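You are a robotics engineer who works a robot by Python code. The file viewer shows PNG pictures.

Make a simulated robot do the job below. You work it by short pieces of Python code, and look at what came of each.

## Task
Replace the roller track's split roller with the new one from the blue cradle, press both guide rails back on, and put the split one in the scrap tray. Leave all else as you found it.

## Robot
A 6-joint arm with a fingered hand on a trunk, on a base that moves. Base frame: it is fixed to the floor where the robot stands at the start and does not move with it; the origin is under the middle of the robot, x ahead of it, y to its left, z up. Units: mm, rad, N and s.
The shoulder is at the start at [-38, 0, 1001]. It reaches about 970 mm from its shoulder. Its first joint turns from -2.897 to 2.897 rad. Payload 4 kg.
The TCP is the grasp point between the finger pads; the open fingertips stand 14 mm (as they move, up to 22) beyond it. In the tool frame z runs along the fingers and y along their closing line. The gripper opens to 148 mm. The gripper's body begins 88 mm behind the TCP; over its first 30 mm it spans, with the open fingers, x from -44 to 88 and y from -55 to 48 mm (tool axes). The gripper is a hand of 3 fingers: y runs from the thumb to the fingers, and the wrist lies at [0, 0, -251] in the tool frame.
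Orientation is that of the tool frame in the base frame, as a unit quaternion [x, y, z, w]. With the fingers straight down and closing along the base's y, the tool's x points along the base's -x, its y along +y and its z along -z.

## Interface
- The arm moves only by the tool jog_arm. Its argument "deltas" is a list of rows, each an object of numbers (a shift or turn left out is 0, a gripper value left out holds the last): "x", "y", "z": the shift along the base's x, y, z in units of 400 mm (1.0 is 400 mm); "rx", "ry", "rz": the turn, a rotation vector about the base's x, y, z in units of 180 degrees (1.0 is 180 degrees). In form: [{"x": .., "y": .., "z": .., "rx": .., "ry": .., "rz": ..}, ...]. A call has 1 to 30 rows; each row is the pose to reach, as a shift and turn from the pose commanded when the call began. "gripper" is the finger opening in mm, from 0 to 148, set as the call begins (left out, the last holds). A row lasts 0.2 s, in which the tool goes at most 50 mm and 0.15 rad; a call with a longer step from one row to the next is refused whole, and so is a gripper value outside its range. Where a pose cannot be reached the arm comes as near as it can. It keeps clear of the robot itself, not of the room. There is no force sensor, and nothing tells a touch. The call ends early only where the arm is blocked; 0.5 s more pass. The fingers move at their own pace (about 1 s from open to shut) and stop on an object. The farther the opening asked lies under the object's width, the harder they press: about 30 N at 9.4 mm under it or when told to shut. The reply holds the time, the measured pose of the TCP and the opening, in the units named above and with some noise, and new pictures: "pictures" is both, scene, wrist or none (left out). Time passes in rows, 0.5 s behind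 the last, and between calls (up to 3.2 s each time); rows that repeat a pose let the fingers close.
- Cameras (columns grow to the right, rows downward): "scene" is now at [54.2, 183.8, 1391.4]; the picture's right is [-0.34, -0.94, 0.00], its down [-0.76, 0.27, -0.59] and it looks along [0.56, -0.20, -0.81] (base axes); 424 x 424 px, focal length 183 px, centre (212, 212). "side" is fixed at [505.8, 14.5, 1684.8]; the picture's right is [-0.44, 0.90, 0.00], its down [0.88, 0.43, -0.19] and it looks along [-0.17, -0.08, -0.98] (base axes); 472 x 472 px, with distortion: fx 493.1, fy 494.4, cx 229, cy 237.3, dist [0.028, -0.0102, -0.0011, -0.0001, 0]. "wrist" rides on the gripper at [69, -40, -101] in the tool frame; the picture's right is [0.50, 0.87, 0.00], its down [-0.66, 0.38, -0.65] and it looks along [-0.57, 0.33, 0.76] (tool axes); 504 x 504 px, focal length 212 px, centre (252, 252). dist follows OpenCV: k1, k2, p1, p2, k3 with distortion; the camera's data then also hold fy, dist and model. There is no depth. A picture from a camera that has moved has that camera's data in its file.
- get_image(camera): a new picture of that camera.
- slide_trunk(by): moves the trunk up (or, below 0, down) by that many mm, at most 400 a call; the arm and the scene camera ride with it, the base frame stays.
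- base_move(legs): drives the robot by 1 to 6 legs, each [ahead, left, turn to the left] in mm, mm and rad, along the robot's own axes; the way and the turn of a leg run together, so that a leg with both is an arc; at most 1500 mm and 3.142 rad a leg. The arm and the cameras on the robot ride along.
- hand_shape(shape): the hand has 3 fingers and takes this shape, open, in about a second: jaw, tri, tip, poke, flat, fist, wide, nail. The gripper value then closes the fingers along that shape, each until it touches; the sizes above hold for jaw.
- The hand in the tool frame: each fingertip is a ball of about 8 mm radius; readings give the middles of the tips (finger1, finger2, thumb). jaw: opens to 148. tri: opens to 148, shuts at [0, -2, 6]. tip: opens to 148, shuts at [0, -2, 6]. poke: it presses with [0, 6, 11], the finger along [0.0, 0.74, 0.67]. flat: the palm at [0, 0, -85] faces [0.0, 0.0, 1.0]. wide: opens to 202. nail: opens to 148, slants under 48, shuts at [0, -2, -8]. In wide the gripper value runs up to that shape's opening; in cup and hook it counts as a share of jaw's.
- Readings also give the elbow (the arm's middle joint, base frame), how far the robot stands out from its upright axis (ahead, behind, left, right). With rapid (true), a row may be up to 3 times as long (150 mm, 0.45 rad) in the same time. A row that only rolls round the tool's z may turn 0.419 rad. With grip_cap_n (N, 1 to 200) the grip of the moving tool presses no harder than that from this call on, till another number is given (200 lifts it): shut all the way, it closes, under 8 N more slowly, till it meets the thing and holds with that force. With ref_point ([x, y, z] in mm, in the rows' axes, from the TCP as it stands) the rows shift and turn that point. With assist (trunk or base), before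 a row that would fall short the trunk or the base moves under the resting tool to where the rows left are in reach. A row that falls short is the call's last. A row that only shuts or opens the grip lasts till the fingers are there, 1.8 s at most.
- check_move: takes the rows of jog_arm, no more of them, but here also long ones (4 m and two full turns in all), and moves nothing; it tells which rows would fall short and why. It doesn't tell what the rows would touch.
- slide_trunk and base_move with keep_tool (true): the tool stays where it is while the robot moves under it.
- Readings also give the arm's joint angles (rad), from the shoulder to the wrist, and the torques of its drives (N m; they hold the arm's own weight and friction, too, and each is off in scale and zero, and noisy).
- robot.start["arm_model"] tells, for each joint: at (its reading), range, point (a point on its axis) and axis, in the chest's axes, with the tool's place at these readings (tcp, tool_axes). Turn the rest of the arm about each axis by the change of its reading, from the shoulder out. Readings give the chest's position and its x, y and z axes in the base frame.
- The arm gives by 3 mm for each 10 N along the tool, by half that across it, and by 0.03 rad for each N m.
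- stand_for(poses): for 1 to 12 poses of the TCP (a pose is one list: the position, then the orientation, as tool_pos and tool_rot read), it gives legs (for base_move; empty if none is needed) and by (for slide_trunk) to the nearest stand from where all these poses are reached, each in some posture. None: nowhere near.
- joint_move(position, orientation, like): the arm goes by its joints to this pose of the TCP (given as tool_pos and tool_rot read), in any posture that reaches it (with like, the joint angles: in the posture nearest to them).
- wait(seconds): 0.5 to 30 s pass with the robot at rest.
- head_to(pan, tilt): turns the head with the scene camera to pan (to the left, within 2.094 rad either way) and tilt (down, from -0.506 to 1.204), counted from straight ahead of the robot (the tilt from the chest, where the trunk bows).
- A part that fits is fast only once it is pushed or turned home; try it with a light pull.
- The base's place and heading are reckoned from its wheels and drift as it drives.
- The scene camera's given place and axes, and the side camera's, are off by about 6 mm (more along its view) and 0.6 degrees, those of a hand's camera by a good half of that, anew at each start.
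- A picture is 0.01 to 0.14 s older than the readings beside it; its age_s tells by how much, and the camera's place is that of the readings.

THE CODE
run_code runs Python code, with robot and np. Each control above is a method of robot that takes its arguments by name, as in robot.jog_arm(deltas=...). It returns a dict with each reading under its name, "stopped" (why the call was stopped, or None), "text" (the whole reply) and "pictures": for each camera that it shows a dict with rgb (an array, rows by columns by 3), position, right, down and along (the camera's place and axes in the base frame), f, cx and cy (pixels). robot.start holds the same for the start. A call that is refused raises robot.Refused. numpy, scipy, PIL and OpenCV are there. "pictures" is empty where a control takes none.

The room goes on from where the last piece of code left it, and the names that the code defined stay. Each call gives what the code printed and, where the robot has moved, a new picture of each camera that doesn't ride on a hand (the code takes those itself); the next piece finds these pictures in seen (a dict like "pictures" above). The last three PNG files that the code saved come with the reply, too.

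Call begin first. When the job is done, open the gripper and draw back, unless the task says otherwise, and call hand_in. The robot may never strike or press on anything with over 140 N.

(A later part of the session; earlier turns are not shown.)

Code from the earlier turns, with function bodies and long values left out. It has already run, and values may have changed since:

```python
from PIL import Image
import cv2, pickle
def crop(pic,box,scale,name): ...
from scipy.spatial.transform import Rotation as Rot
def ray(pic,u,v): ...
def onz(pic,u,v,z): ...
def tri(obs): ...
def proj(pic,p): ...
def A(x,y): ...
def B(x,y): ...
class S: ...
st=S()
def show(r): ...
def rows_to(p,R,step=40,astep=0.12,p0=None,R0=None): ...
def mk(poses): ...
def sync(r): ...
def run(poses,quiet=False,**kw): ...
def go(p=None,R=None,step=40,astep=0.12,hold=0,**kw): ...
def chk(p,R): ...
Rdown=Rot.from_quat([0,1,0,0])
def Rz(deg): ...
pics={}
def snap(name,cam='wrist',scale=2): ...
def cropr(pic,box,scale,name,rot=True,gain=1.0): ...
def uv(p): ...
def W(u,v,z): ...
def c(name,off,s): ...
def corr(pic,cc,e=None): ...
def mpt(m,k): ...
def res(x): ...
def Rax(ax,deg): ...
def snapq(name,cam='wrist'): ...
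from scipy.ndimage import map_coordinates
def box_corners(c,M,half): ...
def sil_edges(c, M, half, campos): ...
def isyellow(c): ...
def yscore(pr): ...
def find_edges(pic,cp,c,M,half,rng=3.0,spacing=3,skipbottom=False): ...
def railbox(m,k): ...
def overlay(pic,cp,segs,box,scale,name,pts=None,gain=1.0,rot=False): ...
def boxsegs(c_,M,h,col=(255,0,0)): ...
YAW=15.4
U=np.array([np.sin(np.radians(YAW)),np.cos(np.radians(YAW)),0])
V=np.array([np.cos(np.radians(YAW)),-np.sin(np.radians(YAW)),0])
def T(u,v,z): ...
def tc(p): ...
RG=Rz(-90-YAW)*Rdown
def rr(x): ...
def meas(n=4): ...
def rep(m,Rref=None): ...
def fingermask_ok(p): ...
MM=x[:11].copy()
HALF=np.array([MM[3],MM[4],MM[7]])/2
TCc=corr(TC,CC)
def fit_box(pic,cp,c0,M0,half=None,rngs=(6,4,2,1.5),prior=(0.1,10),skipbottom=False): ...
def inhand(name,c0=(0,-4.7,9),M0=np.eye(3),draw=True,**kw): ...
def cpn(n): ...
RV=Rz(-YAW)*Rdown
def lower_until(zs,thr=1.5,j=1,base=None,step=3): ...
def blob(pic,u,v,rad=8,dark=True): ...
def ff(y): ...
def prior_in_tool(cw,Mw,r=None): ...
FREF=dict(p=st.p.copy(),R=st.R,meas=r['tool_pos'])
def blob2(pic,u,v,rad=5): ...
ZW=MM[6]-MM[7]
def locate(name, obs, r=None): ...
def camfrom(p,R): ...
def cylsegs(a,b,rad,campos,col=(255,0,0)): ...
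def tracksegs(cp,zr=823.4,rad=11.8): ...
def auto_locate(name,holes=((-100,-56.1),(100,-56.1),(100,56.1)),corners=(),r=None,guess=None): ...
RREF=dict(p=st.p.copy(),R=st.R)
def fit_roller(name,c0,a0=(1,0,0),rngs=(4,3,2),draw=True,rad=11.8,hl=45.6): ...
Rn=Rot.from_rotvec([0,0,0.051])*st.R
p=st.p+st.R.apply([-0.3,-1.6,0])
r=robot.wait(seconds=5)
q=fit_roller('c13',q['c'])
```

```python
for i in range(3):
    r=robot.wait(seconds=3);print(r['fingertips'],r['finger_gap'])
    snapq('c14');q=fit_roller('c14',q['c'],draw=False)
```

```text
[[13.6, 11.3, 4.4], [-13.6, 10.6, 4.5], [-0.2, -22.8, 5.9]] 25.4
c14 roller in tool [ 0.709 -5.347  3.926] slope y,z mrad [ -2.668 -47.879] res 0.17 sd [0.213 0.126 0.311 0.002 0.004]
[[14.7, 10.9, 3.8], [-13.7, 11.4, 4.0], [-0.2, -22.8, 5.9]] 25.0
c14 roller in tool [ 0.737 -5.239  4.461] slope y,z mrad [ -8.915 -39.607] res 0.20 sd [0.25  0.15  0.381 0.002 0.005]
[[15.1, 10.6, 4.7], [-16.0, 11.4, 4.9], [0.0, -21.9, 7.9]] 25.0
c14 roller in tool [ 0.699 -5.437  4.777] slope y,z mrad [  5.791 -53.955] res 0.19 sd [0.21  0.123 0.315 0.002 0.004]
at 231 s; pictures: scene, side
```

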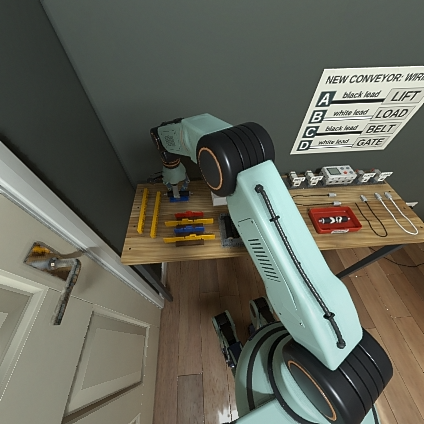

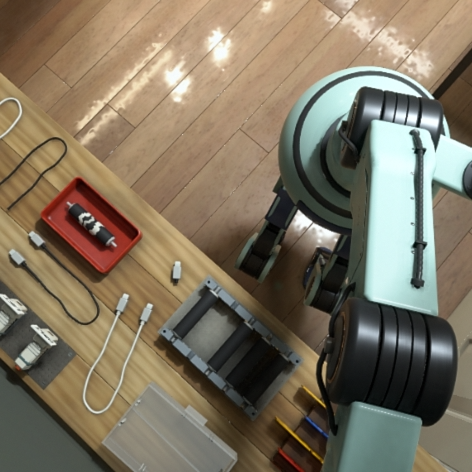

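```python
r=go(st.p+[0,0,-4.5],step=2,hold=1,quiet=True);print(r['fingertips'],r['joint torques'])
snapq('c15');q=fit_roller('c15',q['c'],draw=False)
r=go(gripper=17,hold=2,quiet=True);print(r['finger_gap'],r['fingertips'],r['joint torques'])
snapq('c15');q=fit_roller('c15',q['c'],draw=False)
r=go(st.p+[0,0,6],step=2,hold=1,quiet=True);print(r['fingertips'],r['joint torques'])
snapq('c15');q=fit_roller('c15',q['c'],draw=False)
for i in range(2):
    r=robot.wait(seconds=4);print(r['fingertips'],r['finger_gap'])
    snapq('c15');q=fit_roller('c15',q['c'],draw=(i==1))
```

```text
[[17.1, 12.0, 4.9], [-15.2, 10.4, 5.0], [-0.3, -23.1, 6.1]] [-1.29, -24.58, 0.18, -7.05, 0.04, 0.14, 0.07]
c15 roller in tool [ 0.887 -5.335  4.629] slope y,z mrad [  1.067 -44.61 ] res 0.20 sd [0.316 0.175 0.499 0.002 0.007]
23.7 [[6.2, 9.5, 1.0], [-5.2, 9.9, 1.3], [-0.4, -20.3, 4.7]] [-1.34, -24.37, 0.23, -7.19, 0.02, 0.16, 0.08]
c15 roller in tool [ 1.821 -5.663  0.04 ] slope y,z mrad [-15.583 -52.969] res 0.30 sd [0.321 0.158 0.502 0.003 0.006]
[[6.2, 9.5, 1.0], [-5.2, 9.9, 1.3], [0.3, -19.3, 6.3]] [-1.47, -23.72, 0.19, -7.42, 0.02, 0.18, 0.09]
c15 roller in tool [ 0.951 -5.342  1.472] slope y,z mrad [-11.444 -37.547] res 0.22 sd [0.222 0.14  0.322 0.002 0.004]
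[[6.2, 9.5, 1.0], [-5.2, 9.9, 1.3], [0.3, -19.3, 6.3]] 23.1
c15 roller in tool [ 1.004 -5.376  1.392] slope y,z mrad [-13.218 -38.015] res 0.18 sd [0.197 0.12  0.284 0.002 0.004]
[[6.2, 9.5, 1.0], [-5.2, 9.9, 1.3], [0.3, -19.3, 6.3]] 23.1
c15 roller in tool [ 1.041 -5.401  1.344] slope y,z mrad [-13.453 -39.026] res 0.20 sd [0.203 0.121 0.295 0.002 0.004]
at 243 s; pictures: scene, side, c15.png
```

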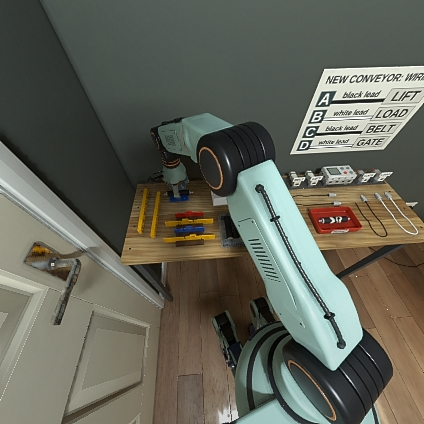

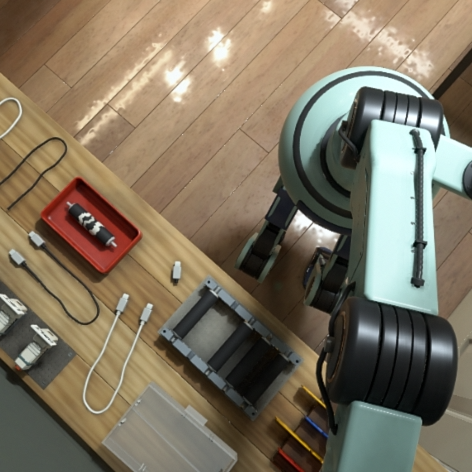

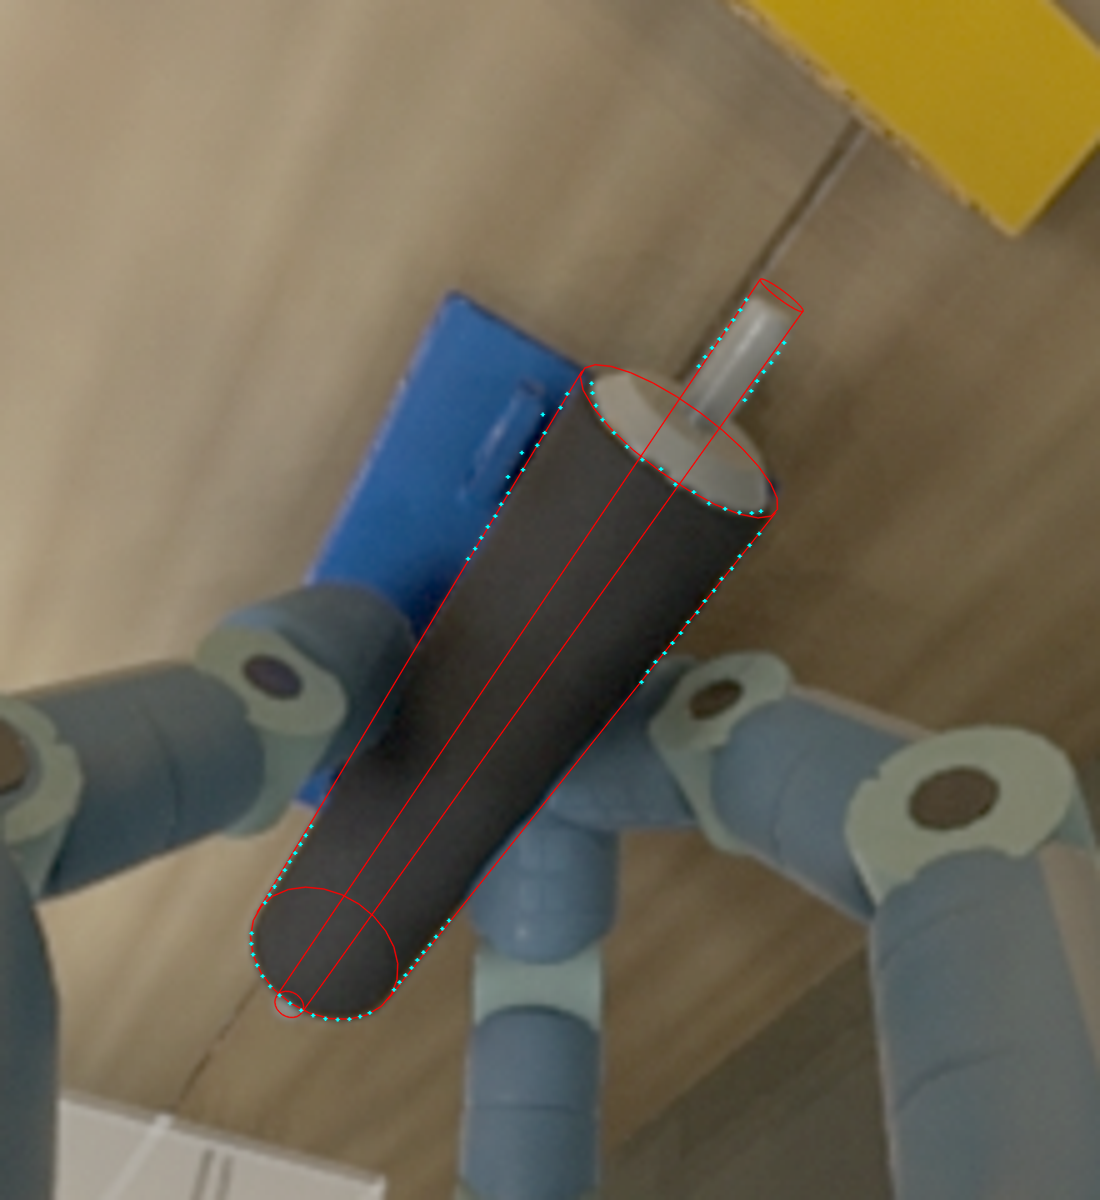

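```python
p=st.p.copy();p[2]=890
r=go(p,step=9,quiet=True)
ps=rows_to(T(200,40,890),Rz(30)*RG,step=22,astep=0.11)
ps+=rows_to(T(-34.5,0,880),RREF['R'],step=22,astep=0.11,p0=ps[-1][0],R0=ps[-1][1])
ps+=rows_to(RREF['p']-1.4*U+[0,0,22],RREF['R'],step=9,p0=ps[-1][0],R0=ps[-1][1])
r=run(ps+[ps[-1]]*2);print(r['fingertips'])
snapq('c16');q=fit_roller('c16',q['c'],draw=True)
pt,Rt_=auto_locate('c16',holes=((-100,-56.1),(100,-56.1)))
cp=camfrom(pt,Rt_)
overlay(pics['c16'],cp,tracksegs(cp),(130,20,480,340),3.5,'a.png',gain=1.6)
print('roller centre',tc(pt+Rt_.apply(q['c'])),'axis',uv(Rt_.apply(q['ax'])))
```

```text
t 249.9 pos [516.1, -6.1, 852.1] rot [0.136, 0.991, -0.002, -0.001] gap 23.1 stopped None
[[6.2, 9.5, 1.0], [-5.2, 9.9, 1.3], [0.3, -19.3, 6.3]]
c16 roller in tool [ 0.459 -4.943  1.996] slope y,z mrad [ -8.74  -30.457] res 0.15 sd [0.24  0.118 0.363 0.002 0.005]
c16 tcp [-34.269  -0.741 851.392] vs reading [ 2.251  2.683 -0.708] rot [-0.137 -0.238  1.658] res [-0.   0.   0.  -0.1]
roller centre [-39.22   -1.214 849.419] axis [-0.006 -0.999  0.032]
at 250 s; pictures: scene, side, c16.png, a.png
```

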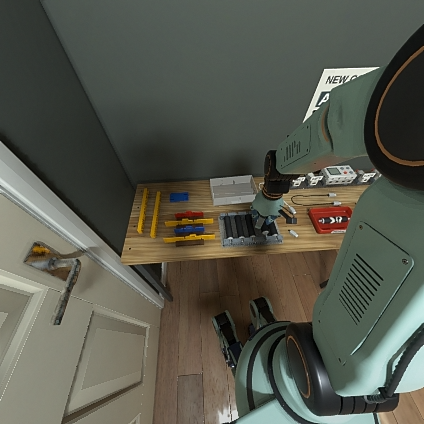

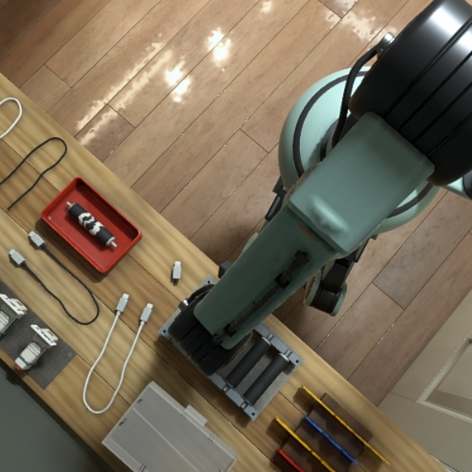

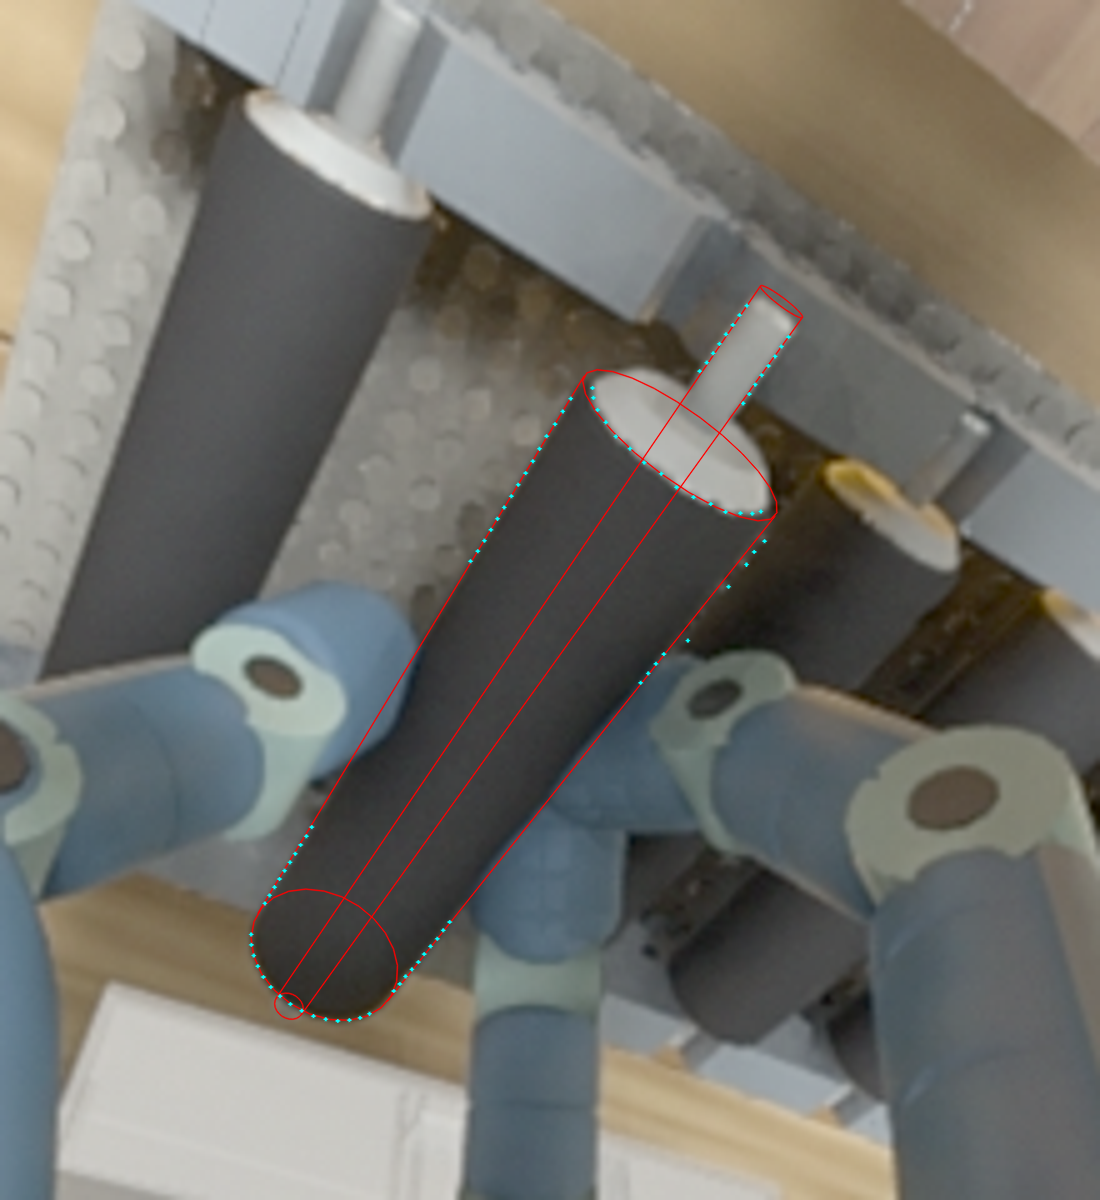

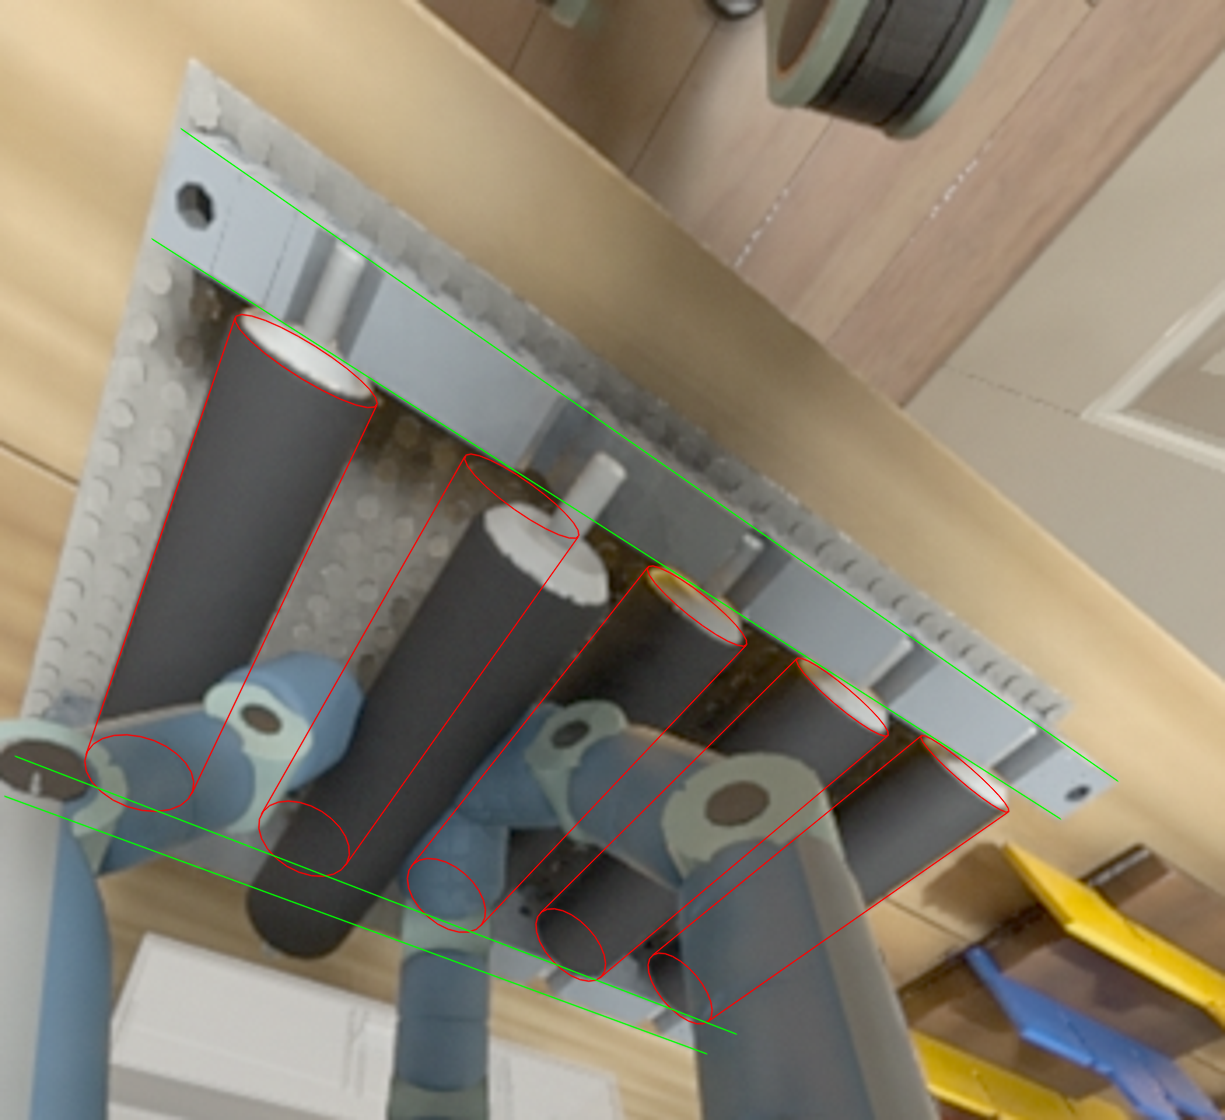

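```python
Rl=Rot.from_rotvec(-0.016*U)*st.R
r=go(st.p-1.1*U+0.6*V+[0,0,-6],Rl,step=3,quiet=True);base=r['joint torques'][1];print(r['joint torques'])
z=st.p[2]
r=lower_until([z-4,z-7,z-10],thr=1.3,base=base)
snapq('c17');q=fit_roller('c17',q['c'],draw=False)
pt,Rt_=auto_locate('c17',holes=((-100,-56.1),(100,-56.1)))
cp=camfrom(pt,Rt_);cc_=tc(pt+Rt_.apply(q['c']))
overlay(pics['c17'],cp,cylsegs(T(-40,-45.6,cc_[2]),T(-40,45.6,cc_[2]),11.8,cp['position'])+cylsegs(T(-40,-61,cc_[2]),T(-40,61,cc_[2]),2.4,cp['position']),(150,90,370,330),5,'a.png',gain=1.6)
print('roller centre',cc_,'axis',uv(Rt_.apply(q['ax'])))
```

```text
[0.05, -13.2, 0.23, -5.24, 0.02, 0.09, 0.11]
cmd z 842.3 meas [-36.339  -0.882 840.5  ] tau [  0.12 -13.1   -5.13  -0.01   0.09   0.05] tips z [1.0, 1.3, 6.3]
cmd z 839.3 meas [-36.854  -0.117 838.5  ] tau [  0.28 -12.66  -5.01   0.02   0.05   0.03] tips z [1.0, 1.3, 6.3]
cmd z 836.3 meas [-35.707  -0.848 836.3  ] tau [  0.22 -12.65  -5.05   0.04  -0.05   0.04] tips z [1.0, 1.3, 6.3]
c17 roller in tool [ 0.866 -5.12   1.417] slope y,z mrad [ -9.634 -31.018] res 0.13 sd [0.253 0.136 0.386 0.002 0.005]
c17 tcp [-35.268   0.274 835.375] vs reading [ 0.439  1.122 -0.925] rot [-0.101 -0.423  1.47 ] res [-0.  0.  0. -0.]
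roller centre [-40.394  -0.581 833.975] axis [-0.007 -1.     0.014]
at 253 s; pictures: scene, side, a.png
```

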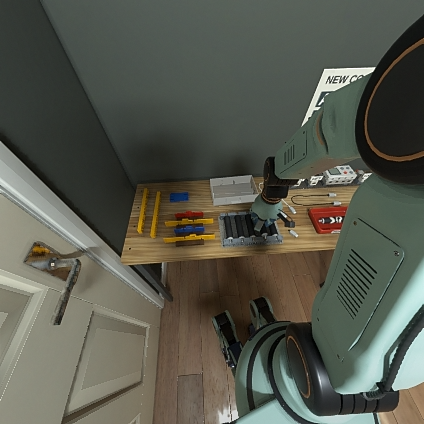

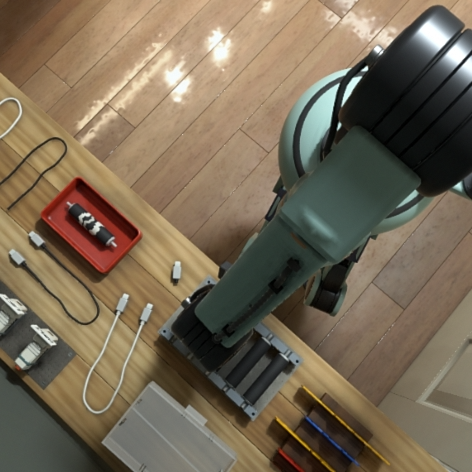

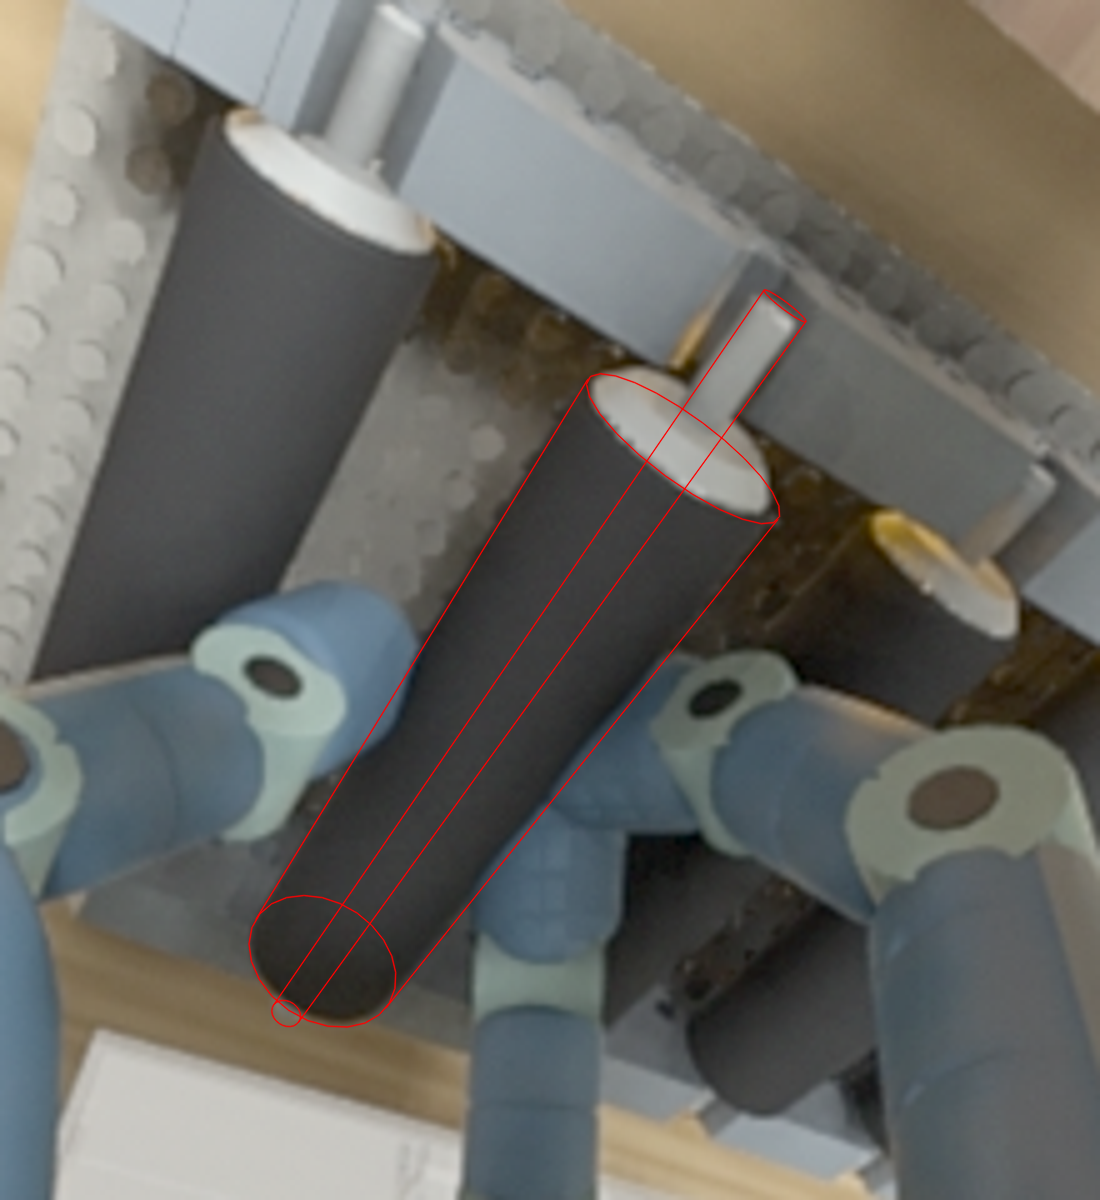

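```python
z=st.p[2]
r=lower_until([z-2.5,z-4.5,z-6,z-7.5,z-8.7,z-9.8],thr=1.1,base=-12.7)
snapq('c18');q=fit_roller('c18',q['c'],draw=False)
pt,Rt_=auto_locate('c18',holes=((-100,-56.1),(100,-56.1)))
cp=camfrom(pt,Rt_);cc_=tc(pt+Rt_.apply(q['c']))
overlay(pics['c18'],cp,tracksegs(cp)+cylsegs(T(-40,-61,823.4),T(-40,61,823.4),2.4,cp['position']),(150,90,370,330),5,'a.png',gain=1.6)
print('roller centre',cc_,'axis',uv(Rt_.apply(q['ax'])))
```

```text
cmd z 833.8 meas [-37.436  -1.098 832.9  ] tau [  0.23 -12.89  -5.12   0.     0.01   0.07] tips z [1.0, 1.3, 6.3]
cmd z 831.8 meas [-35.943  -0.576 831.3  ] tau [  0.2  -12.79  -5.03   0.04   0.05   0.04] tips z [1.0, 1.3, 6.3]
cmd z 830.3 meas [-35.681  -0.752 829.2  ] tau [  0.18 -12.95  -4.9    0.03   0.08   0.06] tips z [1.0, 1.3, 6.3]
cmd z 828.8 meas [-36.129  -1.251 828.8  ] tau [  0.11 -13.12  -4.77   0.03   0.09   0.05] tips z [1.0, 1.3, 6.3]
cmd z 827.6 meas [-35.551  -1.41  826.9  ] tau [  0.02 -12.62  -4.84  -0.19   0.07   0.11] tips z [1.0, 1.3, 6.3]
cmd z 826.5 meas [-35.142  -2.56  826.4  ] tau [  0.4  -13.14  -4.63  -0.14   0.2    0.09] tips z [1.0, 1.3, 6.3]
c18 roller in tool [ 1.434 -5.536  0.394] slope y,z mrad [-12.988 -42.007] res 0.21 sd [0.471 0.289 0.722 0.004 0.009]
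c18 tcp [-35.013   0.213 825.284] vs reading [ 0.128  2.772 -1.116] rot [-0.092 -0.691  2.443] res [-0.   0.   0.  -0.1]
roller centre [-40.55   -1.223 824.901] axis [-0.011 -1.     0.025]
at 256 s; pictures: scene, side, a.png
```

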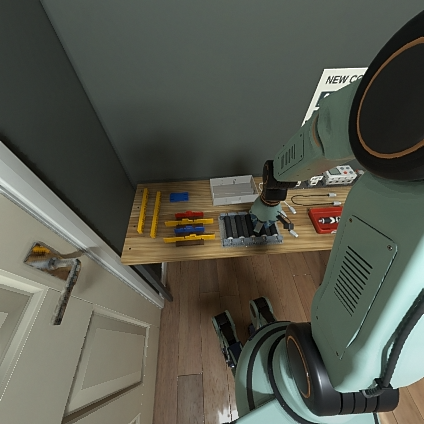

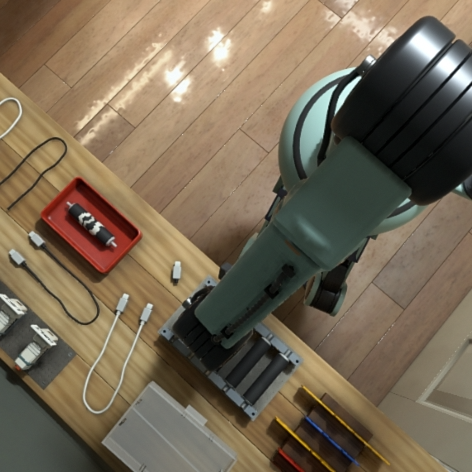

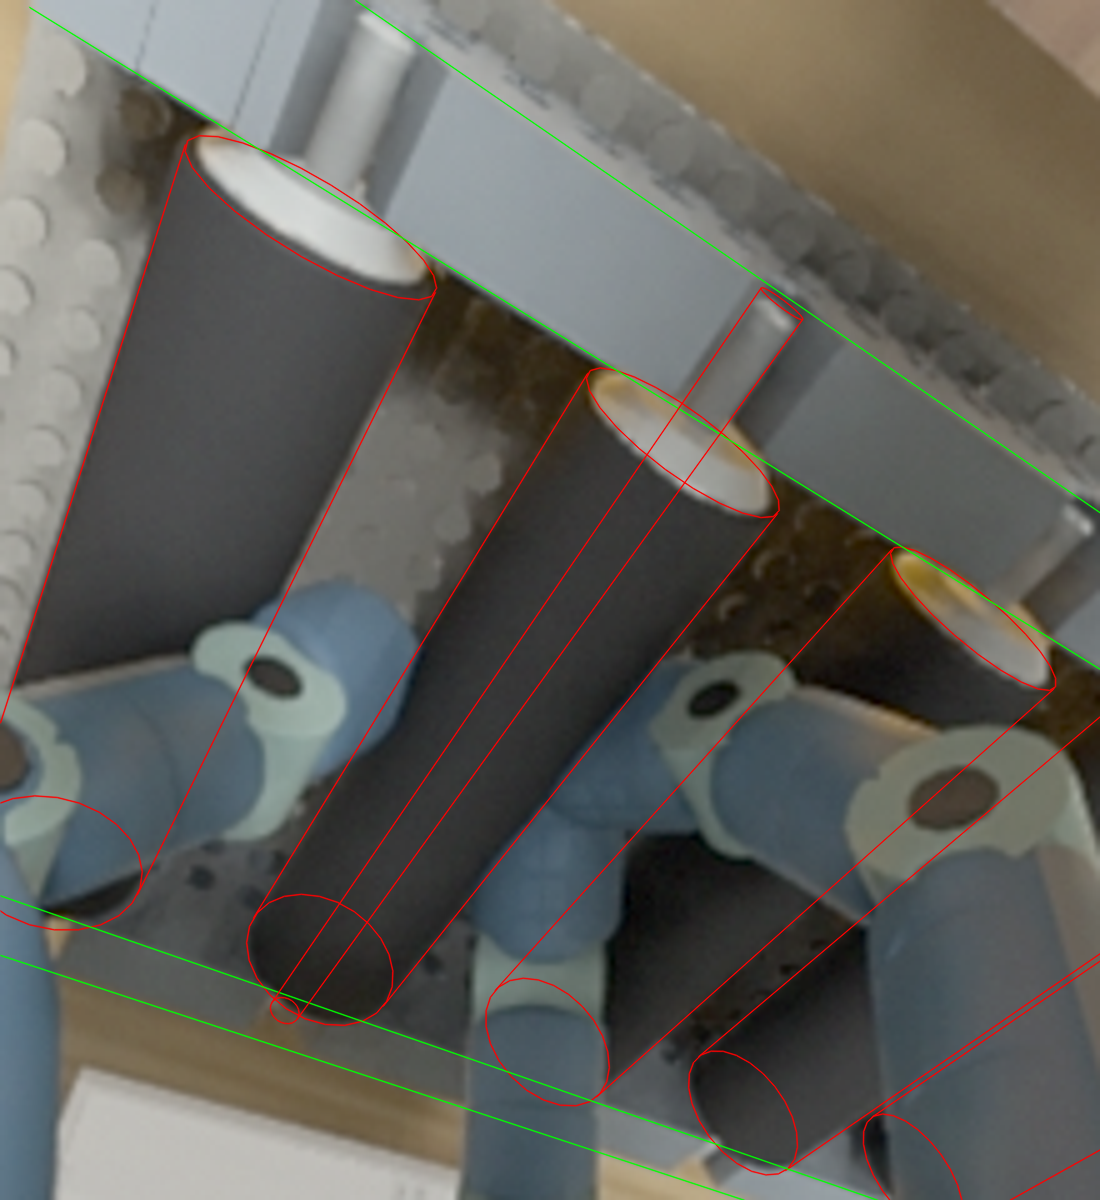

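```python
def stage(g,dz,du=0):
    r=go(st.p+[0,0,dz]+du*U,step=1.0,gripper=g,hold=2,quiet=True);print(g,dz,tc(r['tool_pos']),r['finger_gap'],r['fingertips'],r['joint torques'])
    return r
stage(23,0.7,0.3);stage(28,1.5,0.4);stage(32,2.0,0.4);stage(36,3.0,0.4);stage(36,4)
snapq('c19')
r=go(st.p+[0,0,16],step=4,hold=1);print(r['fingertips'])
snapq('c20');pt,Rt_=auto_locate('c20',holes=((-100,-56.1),(100,-56.1)))
cp=camfrom(pt,Rt_)
overlay(pics['c20'],cp,tracksegs(cp),(130,20,480,340),3.5,'a.png',gain=1.6)
```

```text
23 0.7 [-36.708  -1.091 828.2  ] 24.5 [[19.4, 11.2, 5.3], [-19.2, 12.1, 6.8], [-0.4, -20.2, 6.6]] [0.09, -11.1, 0.29, -3.98, -0.09, 0.06, 0.1]
28 1.5 [-36.734  -1.188 827.9  ] 24.3 [[8.6, 5.9, 2.2], [-10.4, 5.9, 2.8], [0.2, -14.9, 2.6]] [0.38, -13.05, 0.22, -5.05, 0.04, 0.14, 0.06]
32 2.0 [-34.587  -1.675 830.   ] 32.2 [[21.7, 12.4, 7.1], [-20.2, 12.3, 5.9], [0.5, -23.9, 4.9]] [0.98, -12.77, 0.27, -4.7, -0.35, 0.09, 0.1]
36 3.0 [-34.237  -2.29  833.1  ] 37.3 [[23.2, 13.1, 5.6], [-22.4, 12.9, 6.1], [-0.4, -27.3, 6.1]] [1.21, -12.27, 0.3, -4.73, -0.36, 0.06, 0.06]
36 4 [-34.341  -1.536 837.4  ] 36.8 [[22.4, 12.9, 5.8], [-23.8, 12.8, 6.0], [-0.4, -27.3, 6.1]] [0.69, -12.37, 0.31, -5.02, -0.13, 0.13, 0.04]
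t 264.4 pos [520.6, -5.4, 853.6] rot [0.136, 0.991, -0.004, 0.008] gap 35.8 stopped None
[[22.4, 12.9, 5.8], [-23.8, 12.8, 6.0], [0.4, -26.0, 5.9]]
c20 tcp [-34.072   1.203 852.367] vs reading [ 0.579  0.475 -1.233] rot [-0.136 -0.407  1.719] res [-0.   0.   0.  -0.1]
at 264 s; pictures: scene, side, a.png
```

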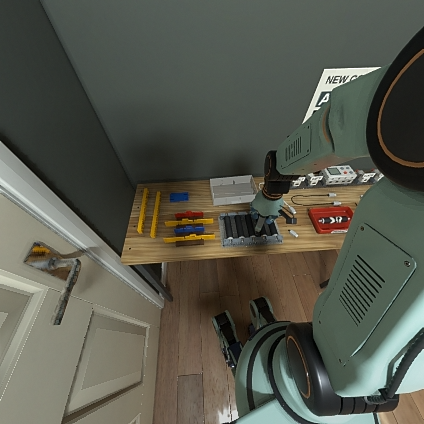

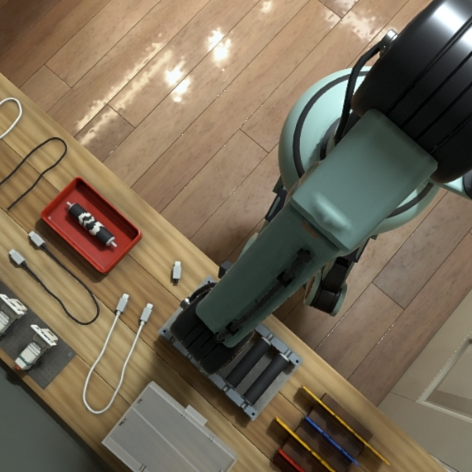

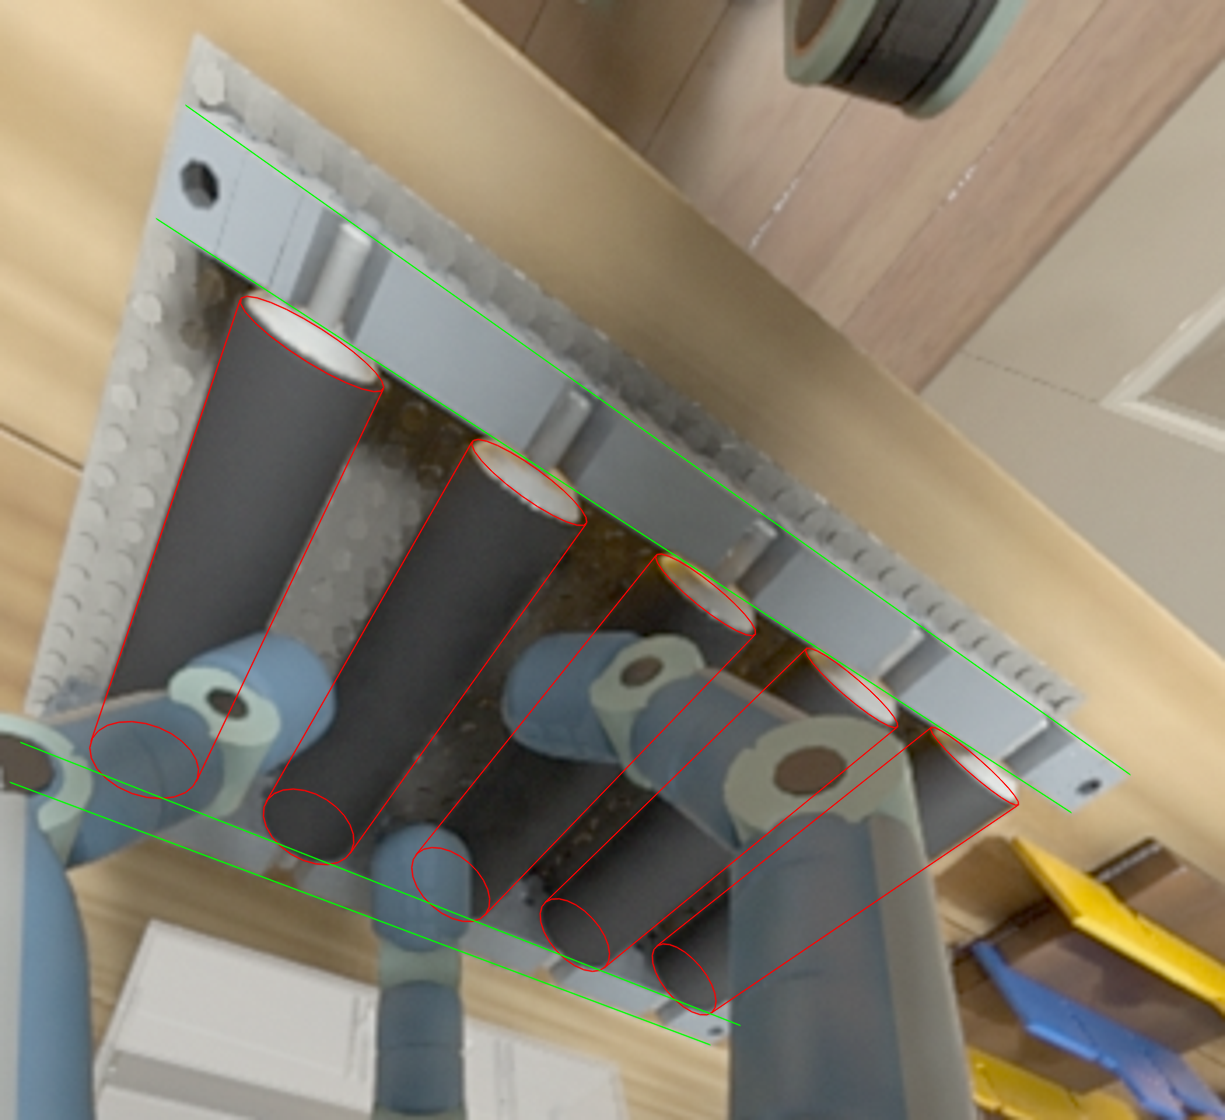

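```python
r=go(T(-20,-20,890),RV,quiet=True)
r=go(T(0,-95,880),Rz(-30-YAW)*Rdown,gripper=148,hold=3,quiet=True);snapq('p4')
cropr(pics['p4'],(115,190,390,320),5,'a.png',gain=1.4)
r=go(T(0,0,915),Rz(-120-YAW)*Rdown,gripper=100,quiet=True,astep=0.14)
r=go(T(0,62,900),Rz(-210-YAW)*Rdown,gripper=148,hold=3,quiet=True,astep=0.14);snapq('p5')
cropr(pics['p5'],(115,160,390,300),5,'b.png',gain=1.6)
```

```text
at 273 s; pictures: scene, side, a.png, b.png
```

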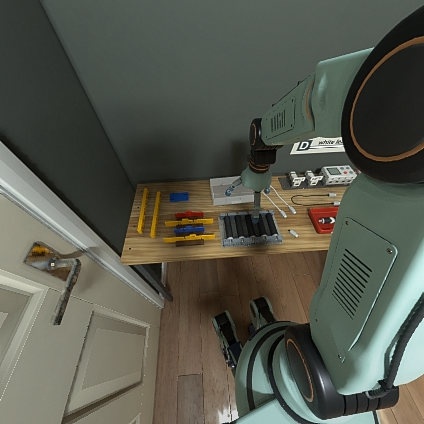

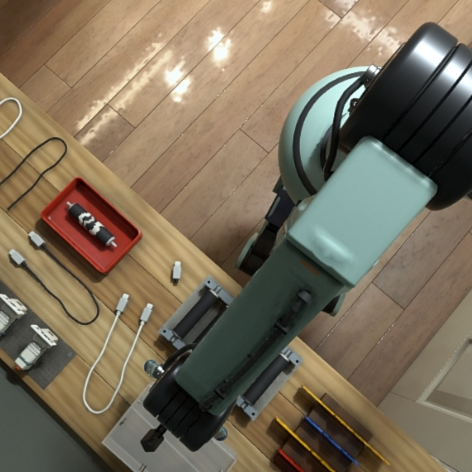

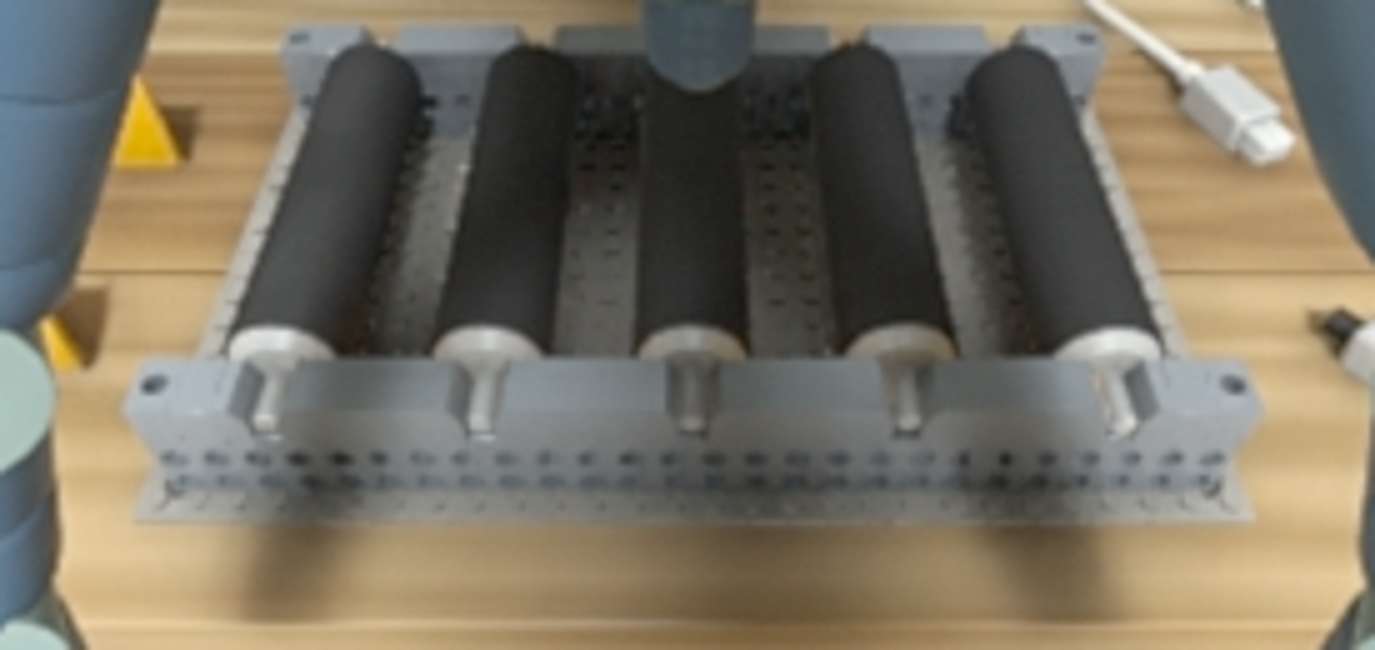

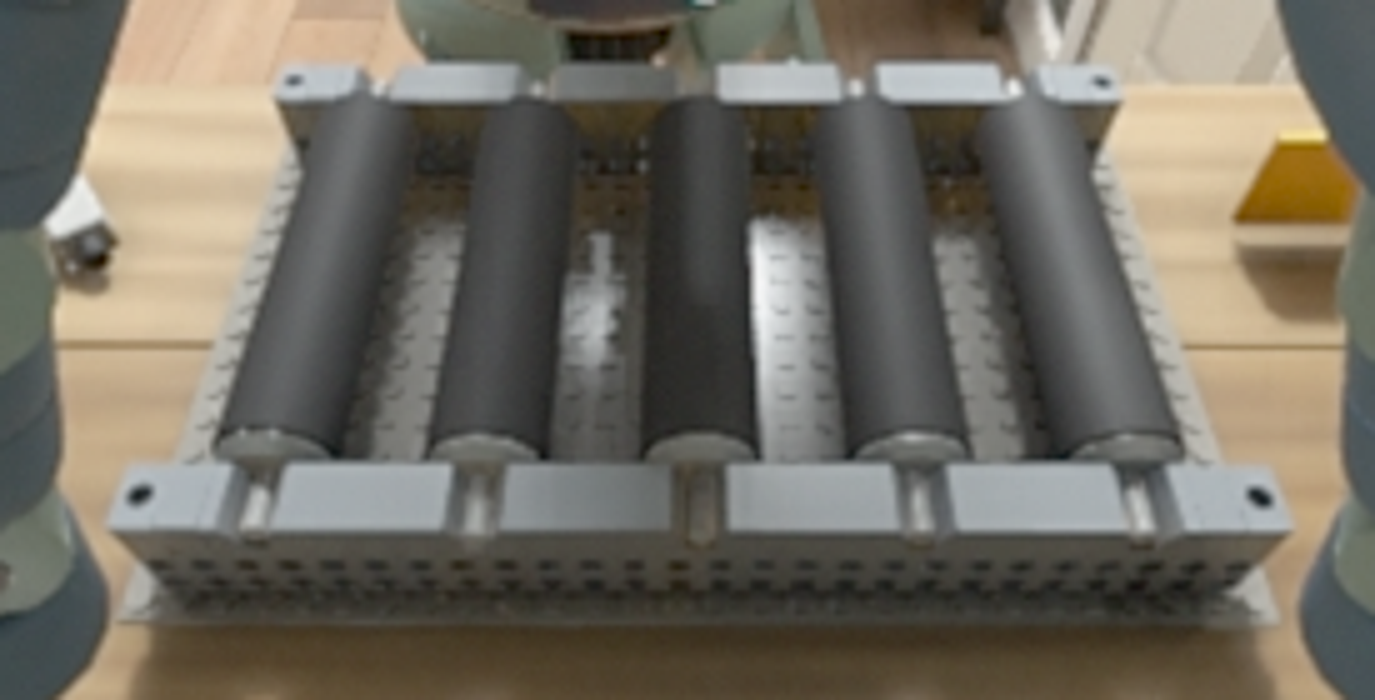

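```python
r=go(T(0,30,915),Rz(-120-YAW)*Rdown,gripper=45,quiet=True,astep=0.14)
r=go(FREF['p']+[0,0,30],FREF['R'],quiet=True)
r=go(FREF['p']+[0,0,9],FREF['R'],step=7,hold=2);snapq('fe')
# ---- track frame K: X=U, Y=-V, Z=up (right handed), origin at track centre, z as base
def Kof(uvz): a=np.array(uvz,float); return a*np.array([1,-1,1])
ZC=MM[6]-MM[7]/2
def seat(k): return Kof((0,56.1 if k=='F' else -56.1,ZC)),np.diag([1.,-1,-1])   # rail centre, rail axes (x along U, y along V, z down)
def tool_from_rail(f,k):
    cs,Ms=seat(k);R=Ms@f['M'].T;return cs-R@f['c'],R
def camK(p,R):
    q=dict(TCc);q.update(position=p+R@TCc['position'],right=R@TCc['right'],down=R@TCc['down'],along=R@TCc['along']);return q
def raycast(cp,far_on):
    Y,X=np.mgrid[:504,:504];D=cp['along']+((X+.5-252)/cp['f'])[...,None]*cp['right']+((Y+.5-252)/cp['f'])[...,None]*cp['down'];o=cp['position']
    t=np.full((504,504),np.inf);idn=np.zeros((504,504),int)
    def put(tt,i):
        m=(tt>0)&(tt<t);t[m]=tt[m];idn[m]=i
    def box(lo,hi,i):
        a=(np.array(lo)-o)/D;b=(np.array(hi)-o)/D;t0=np.minimum(a,b).max(-1);t1=np.maximum(a,b).min(-1);put(np.where(t0<t1,t0,np.inf),i)
    box([-230,-112,790],[135,84,798.5],1);box([-112,-68,790],[112,68,799.6],2)
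    for v in(-56.1,56.1): box([-104,v-6.3,799],[104,v+6.3,ZW],3)
    if far_on: box([-104,-62.4,ZW],[104,-49.8,MM[6]],5)
    for u in(-80,-40,0,40,80):
        oc=o[[0,2]]-[u,823.4];d=D[...,[0,2]];A2=(d*d).sum(-1);B2=d@oc;disc=B2**2-A2*(oc@oc-12.2**2)
        tt=(-B2-np.sqrt(np.clip(disc,0,None)))/A2;put(np.where((disc>0)&(np.abs(o[1]+tt*D[...,1])<46.5),tt,np.inf),6 if u==-40 else 4)
    return o+D*np.where(np.isfinite(t),t,0)[...,None],idn
HANDM=np.zeros((504,504),np.uint8)
cv2.fillPoly(HANDM,[np.array([(0,504),(0,390),(60,380),(78,225),(125,212),(165,205),(190,192),(228,200),(243,225),(275,192),(330,192),(400,220),(425,370),(504,400),(504,504)],np.int32)],1)
HANDM[:,:]=cv2.dilate(HANDM,np.ones((3,3),np.uint8))
FREE=np.zeros((504,504),np.uint8)
cv2.fillPoly(FREE,[np.array([(155,272),(215,255),(228,250),(228,345),(168,345)],np.int32),np.array([(274,262),(300,254),(312,275),(322,345),(274,345)],np.int32)],1)
HANDM[FREE>0]=0
def railmask(f,d=4):
    m=np.zeros((504,504),np.uint8)
    if f is None: return m
    P=proj(TCc,list(box_corners(f['c'],f['M'],HALF).values()));cv2.fillConvexPoly(m,cv2.convexHull(P.astype(np.int32)),1);return cv2.dilate(m,np.ones((2*d+1,2*d+1),np.uint8))
def norm_img(pic,valid,s1=0.8,s2=3.0):
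    g=np.log(pic['rgb'].astype(np.float32).mean(2)+12);v=valid.astype(np.float32)
    G=lambda a,s:cv2.GaussianBlur(a*v,(0,0),s)/(cv2.GaussianBlur(v,(0,0),s)+1e-4)
    h=G(g,s1)-G(g,s2);return h/np.sqrt(G(h*h,5)+0.02**2)
def make_ref(name,f,k,pose=None,extra=None):
    p,R=tool_from_rail(f,k) if pose is None else pose
    P,idn=raycast(camK(p,R),k=='N');valid=(HANDM==0)&(railmask(f)==0)
    use=valid&(idn>0)&(idn!=6);use&=cv2.erode(valid.astype(np.uint8),np.ones((5,5),np.uint8))>0
    use&=cv2.dilate((idn==6).astype(np.uint8),np.ones((3,3),np.uint8))==0
    # put silhouette pixels on the nearer surface
    dep=np.where(idn>0,np.linalg.norm(P-camK(p,R)['position'],axis=-1),1e4).astype(np.float32);dm=cv2.erode(dep,np.ones((5,5),np.uint8));o=camK(p,R)['position']
    edge=(dep-dm>8)&(idn>0);P=np.where(edge[...,None],o+(P-o)*((dm+3)/dep)[...,None],P)
    use[:3]=use[-3:]=False;use[:,:3]=use[:,-3:]=False
    imgs=[norm_img(pics[name],valid,*s) for s in SC]
    gy,gx=np.gradient(imgs[-1]);use&=np.hypot(gx,gy)>0.15
    return dict(name=name,p=p,R=R,P=P[use],vals=[i[use] for i in imgs],k=k,use=use)
SC=[(2.5,7),(1.4,4.5),(0.8,3.0)]
def align(ref,name,f,p0,R0,lev=(0,1,2),verbose=True):
    valid=(HANDM==0)&(railmask(f)==0);ok0=cv2.erode(valid.astype(np.uint8),np.ones((5,5),np.uint8))
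    p,R=p0.copy(),R0.copy()
    for L in lev:
        I=norm_img(pics[name],valid,*SC[L]);gy,gx=np.gradient(I)
        for it in range(15):
            cp=camK(p,R);Mc=np.stack([cp['right'],cp['down'],cp['along']]);Q=(ref['P']-cp['position'])@Mc.T
            px=cp['f']*Q[:,:2]/Q[:,2:]+251.5;ok=(px>3).all(1)&(px<500).all(1);ii=np.clip(np.round(px).astype(int),0,503);ok&=ok0[ii[:,1],ii[:,0]]>0
            c_=[px[ok,1],px[ok,0]];e=map_coordinates(I,c_,order=1)-ref['vals'][L][ok];Gx=map_coordinates(gx,c_,order=1);Gy=map_coordinates(gy,c_,order=1);q=Q[ok]
            dQ=np.stack([Gx/q[:,2],Gy/q[:,2],-(Gx*q[:,0]+Gy*q[:,1])/q[:,2]**2],1)*cp['f'];dW=dQ@Mc
            J=np.hstack([-np.cross(ref['P'][ok]-p,dW),-dW]);w=1/(1+(e/0.35)**2)
            H=(J*w[:,None]).T@J;d=-np.linalg.solve(H+np.diag([3e4]*3+[.3]*3),(J*w[:,None]).T@e)*1.3
            R=Rot.from_rotvec(d[:3]).as_matrix()@R;p=p+d[3:]
    if verbose: print('  align',name,'n',ok.sum(),'res %.2f'%np.median(np.abs(e)),'dp(u,v,z)',Kof(p-ref['p']),'drot',Rot.from_matrix(R@ref['R'].T).as_rotvec()*1000*[1,-1,1])
    return p,R
PIN=7.0
def pin_err(f,p,R,k,verbose=True):
    cs,Ms=seat(k);out=[]
    for sx in(1,-1):
        l=np.array([100*sx,0,HALF[2]+PIN]);out.append(Kof(p+R@(f['c']+f['M']@l)-(cs+Ms@l)))
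    roll=Rot.from_matrix(R@f['M']@Ms.T).as_rotvec()[0]
    if verbose: print('  pin +u (du,dv,dz)',out[0],' pin -u',out[1],'roll %.0f mrad'%(roll*1000))
    return np.array(out),roll
def qfit(name,f0,**kw):
    return fit_box(pics[name],TCc,f0['c'],f0['M'],**kw)
fF0=qfit('f3',dict(c=np.array([-.7,-5,9.7]),M=np.eye(3)))
REF_F=make_ref('f3',fF0,'F')
f=fF0
for n,dz in [('f2',2),('f4',-1),('f5_0',3),('f5_1',6),('f5_2',9),('f5_3',12)]:
    f=qfit(n,f);p,R=align(REF_F,n,f,REF_F['p']+[0,0,dz],REF_F['R']);pin_err(f,p,R,'F')
pe,Re=align(REF_F,'fe',None,REF_F['p']+[0,0,9],REF_F['R'])
cp=camK(pe,Re);sg=[]
for u in(-100,100):
    Pp=[Kof((u+2.5*np.cos(t),56.1+2.5*np.sin(t),ZW)) for t in np.linspace(0,2*np.pi,17)];sg+=[(Pp[i],Pp[i+1]) for i in range(16)]
    print(u,proj(cp,Kof((u,56.1,ZW))))
overlay(pics['fe'],cp,sg,(100,0,504,380),3,'a.png',gain=1.4)
im=pics['f3']['rgb'].copy();im[REF_F['use']]=(0.5*im[REF_F['use']]+[0,120,0]).astype(np.uint8);Image.fromarray(im).resize((1008,1008)).save('b.png')
```

```text
t 278.3 pos [588.2, 14.0, 859.0] rot [0.796, 0.605, 0.0, -0.001] gap 44.3 stopped None
  align f2 n 38638 res 0.14 dp(u,v,z) [-0.983 -0.087  2.005] drot [-0.42  -0.23   0.038]
  pin +u (du,dv,dz) [-0.012 -0.04   0.266]  pin -u [-0.012  0.084 -0.055] roll -2 mrad
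  align f4 n 39040 res 0.12 dp(u,v,z) [ 0.013  0.14  -0.752] drot [ 1.715  0.213 -0.143]
  pin +u (du,dv,dz) [-0.057 -0.044  0.478]  pin -u [-0.056  0.106 -0.133] roll -6 mrad
  align f5_0 n 38838 res 0.15 dp(u,v,z) [0.015 0.361 2.917] drot [-0.183  0.044  0.076]
  pin +u (du,dv,dz) [-0.101  0.107  4.539]  pin -u [-0.094  0.026  2.897] roll -4 mrad
  align f5_1 n 38169 res 0.16 dp(u,v,z) [0.102 0.425 6.075] drot [-0.392  0.035  0.034]
  pin +u (du,dv,dz) [-0.107  0.107  7.278]  pin -u [-0.099 -1.551  6.375] roll 2 mrad
  align f5_2 n 37545 res 0.18 dp(u,v,z) [0.107 0.464 8.937] drot [-0.853  0.036 -0.209]
  pin +u (du,dv,dz) [-0.014  0.187 10.763]  pin -u [ 0.008 -1.778  8.531] roll 2 mrad
  align f5_3 n 36987 res 0.19 dp(u,v,z) [ 0.106  0.613 11.863] drot [-1.334  0.159 -0.244]
  pin +u (du,dv,dz) [-0.131  0.025 14.48 ]  pin -u [-0.102 -1.874 11.65 ] roll -3 mrad
  align fe n 38944 res 0.18 dp(u,v,z) [0.095 0.371 8.951] drot [-0.593  1.433 -3.388]
-100 [[195.147 292.762]]
100 [[345.625  57.199]]
at 278 s; pictures: scene, side, a.png, b.png
```

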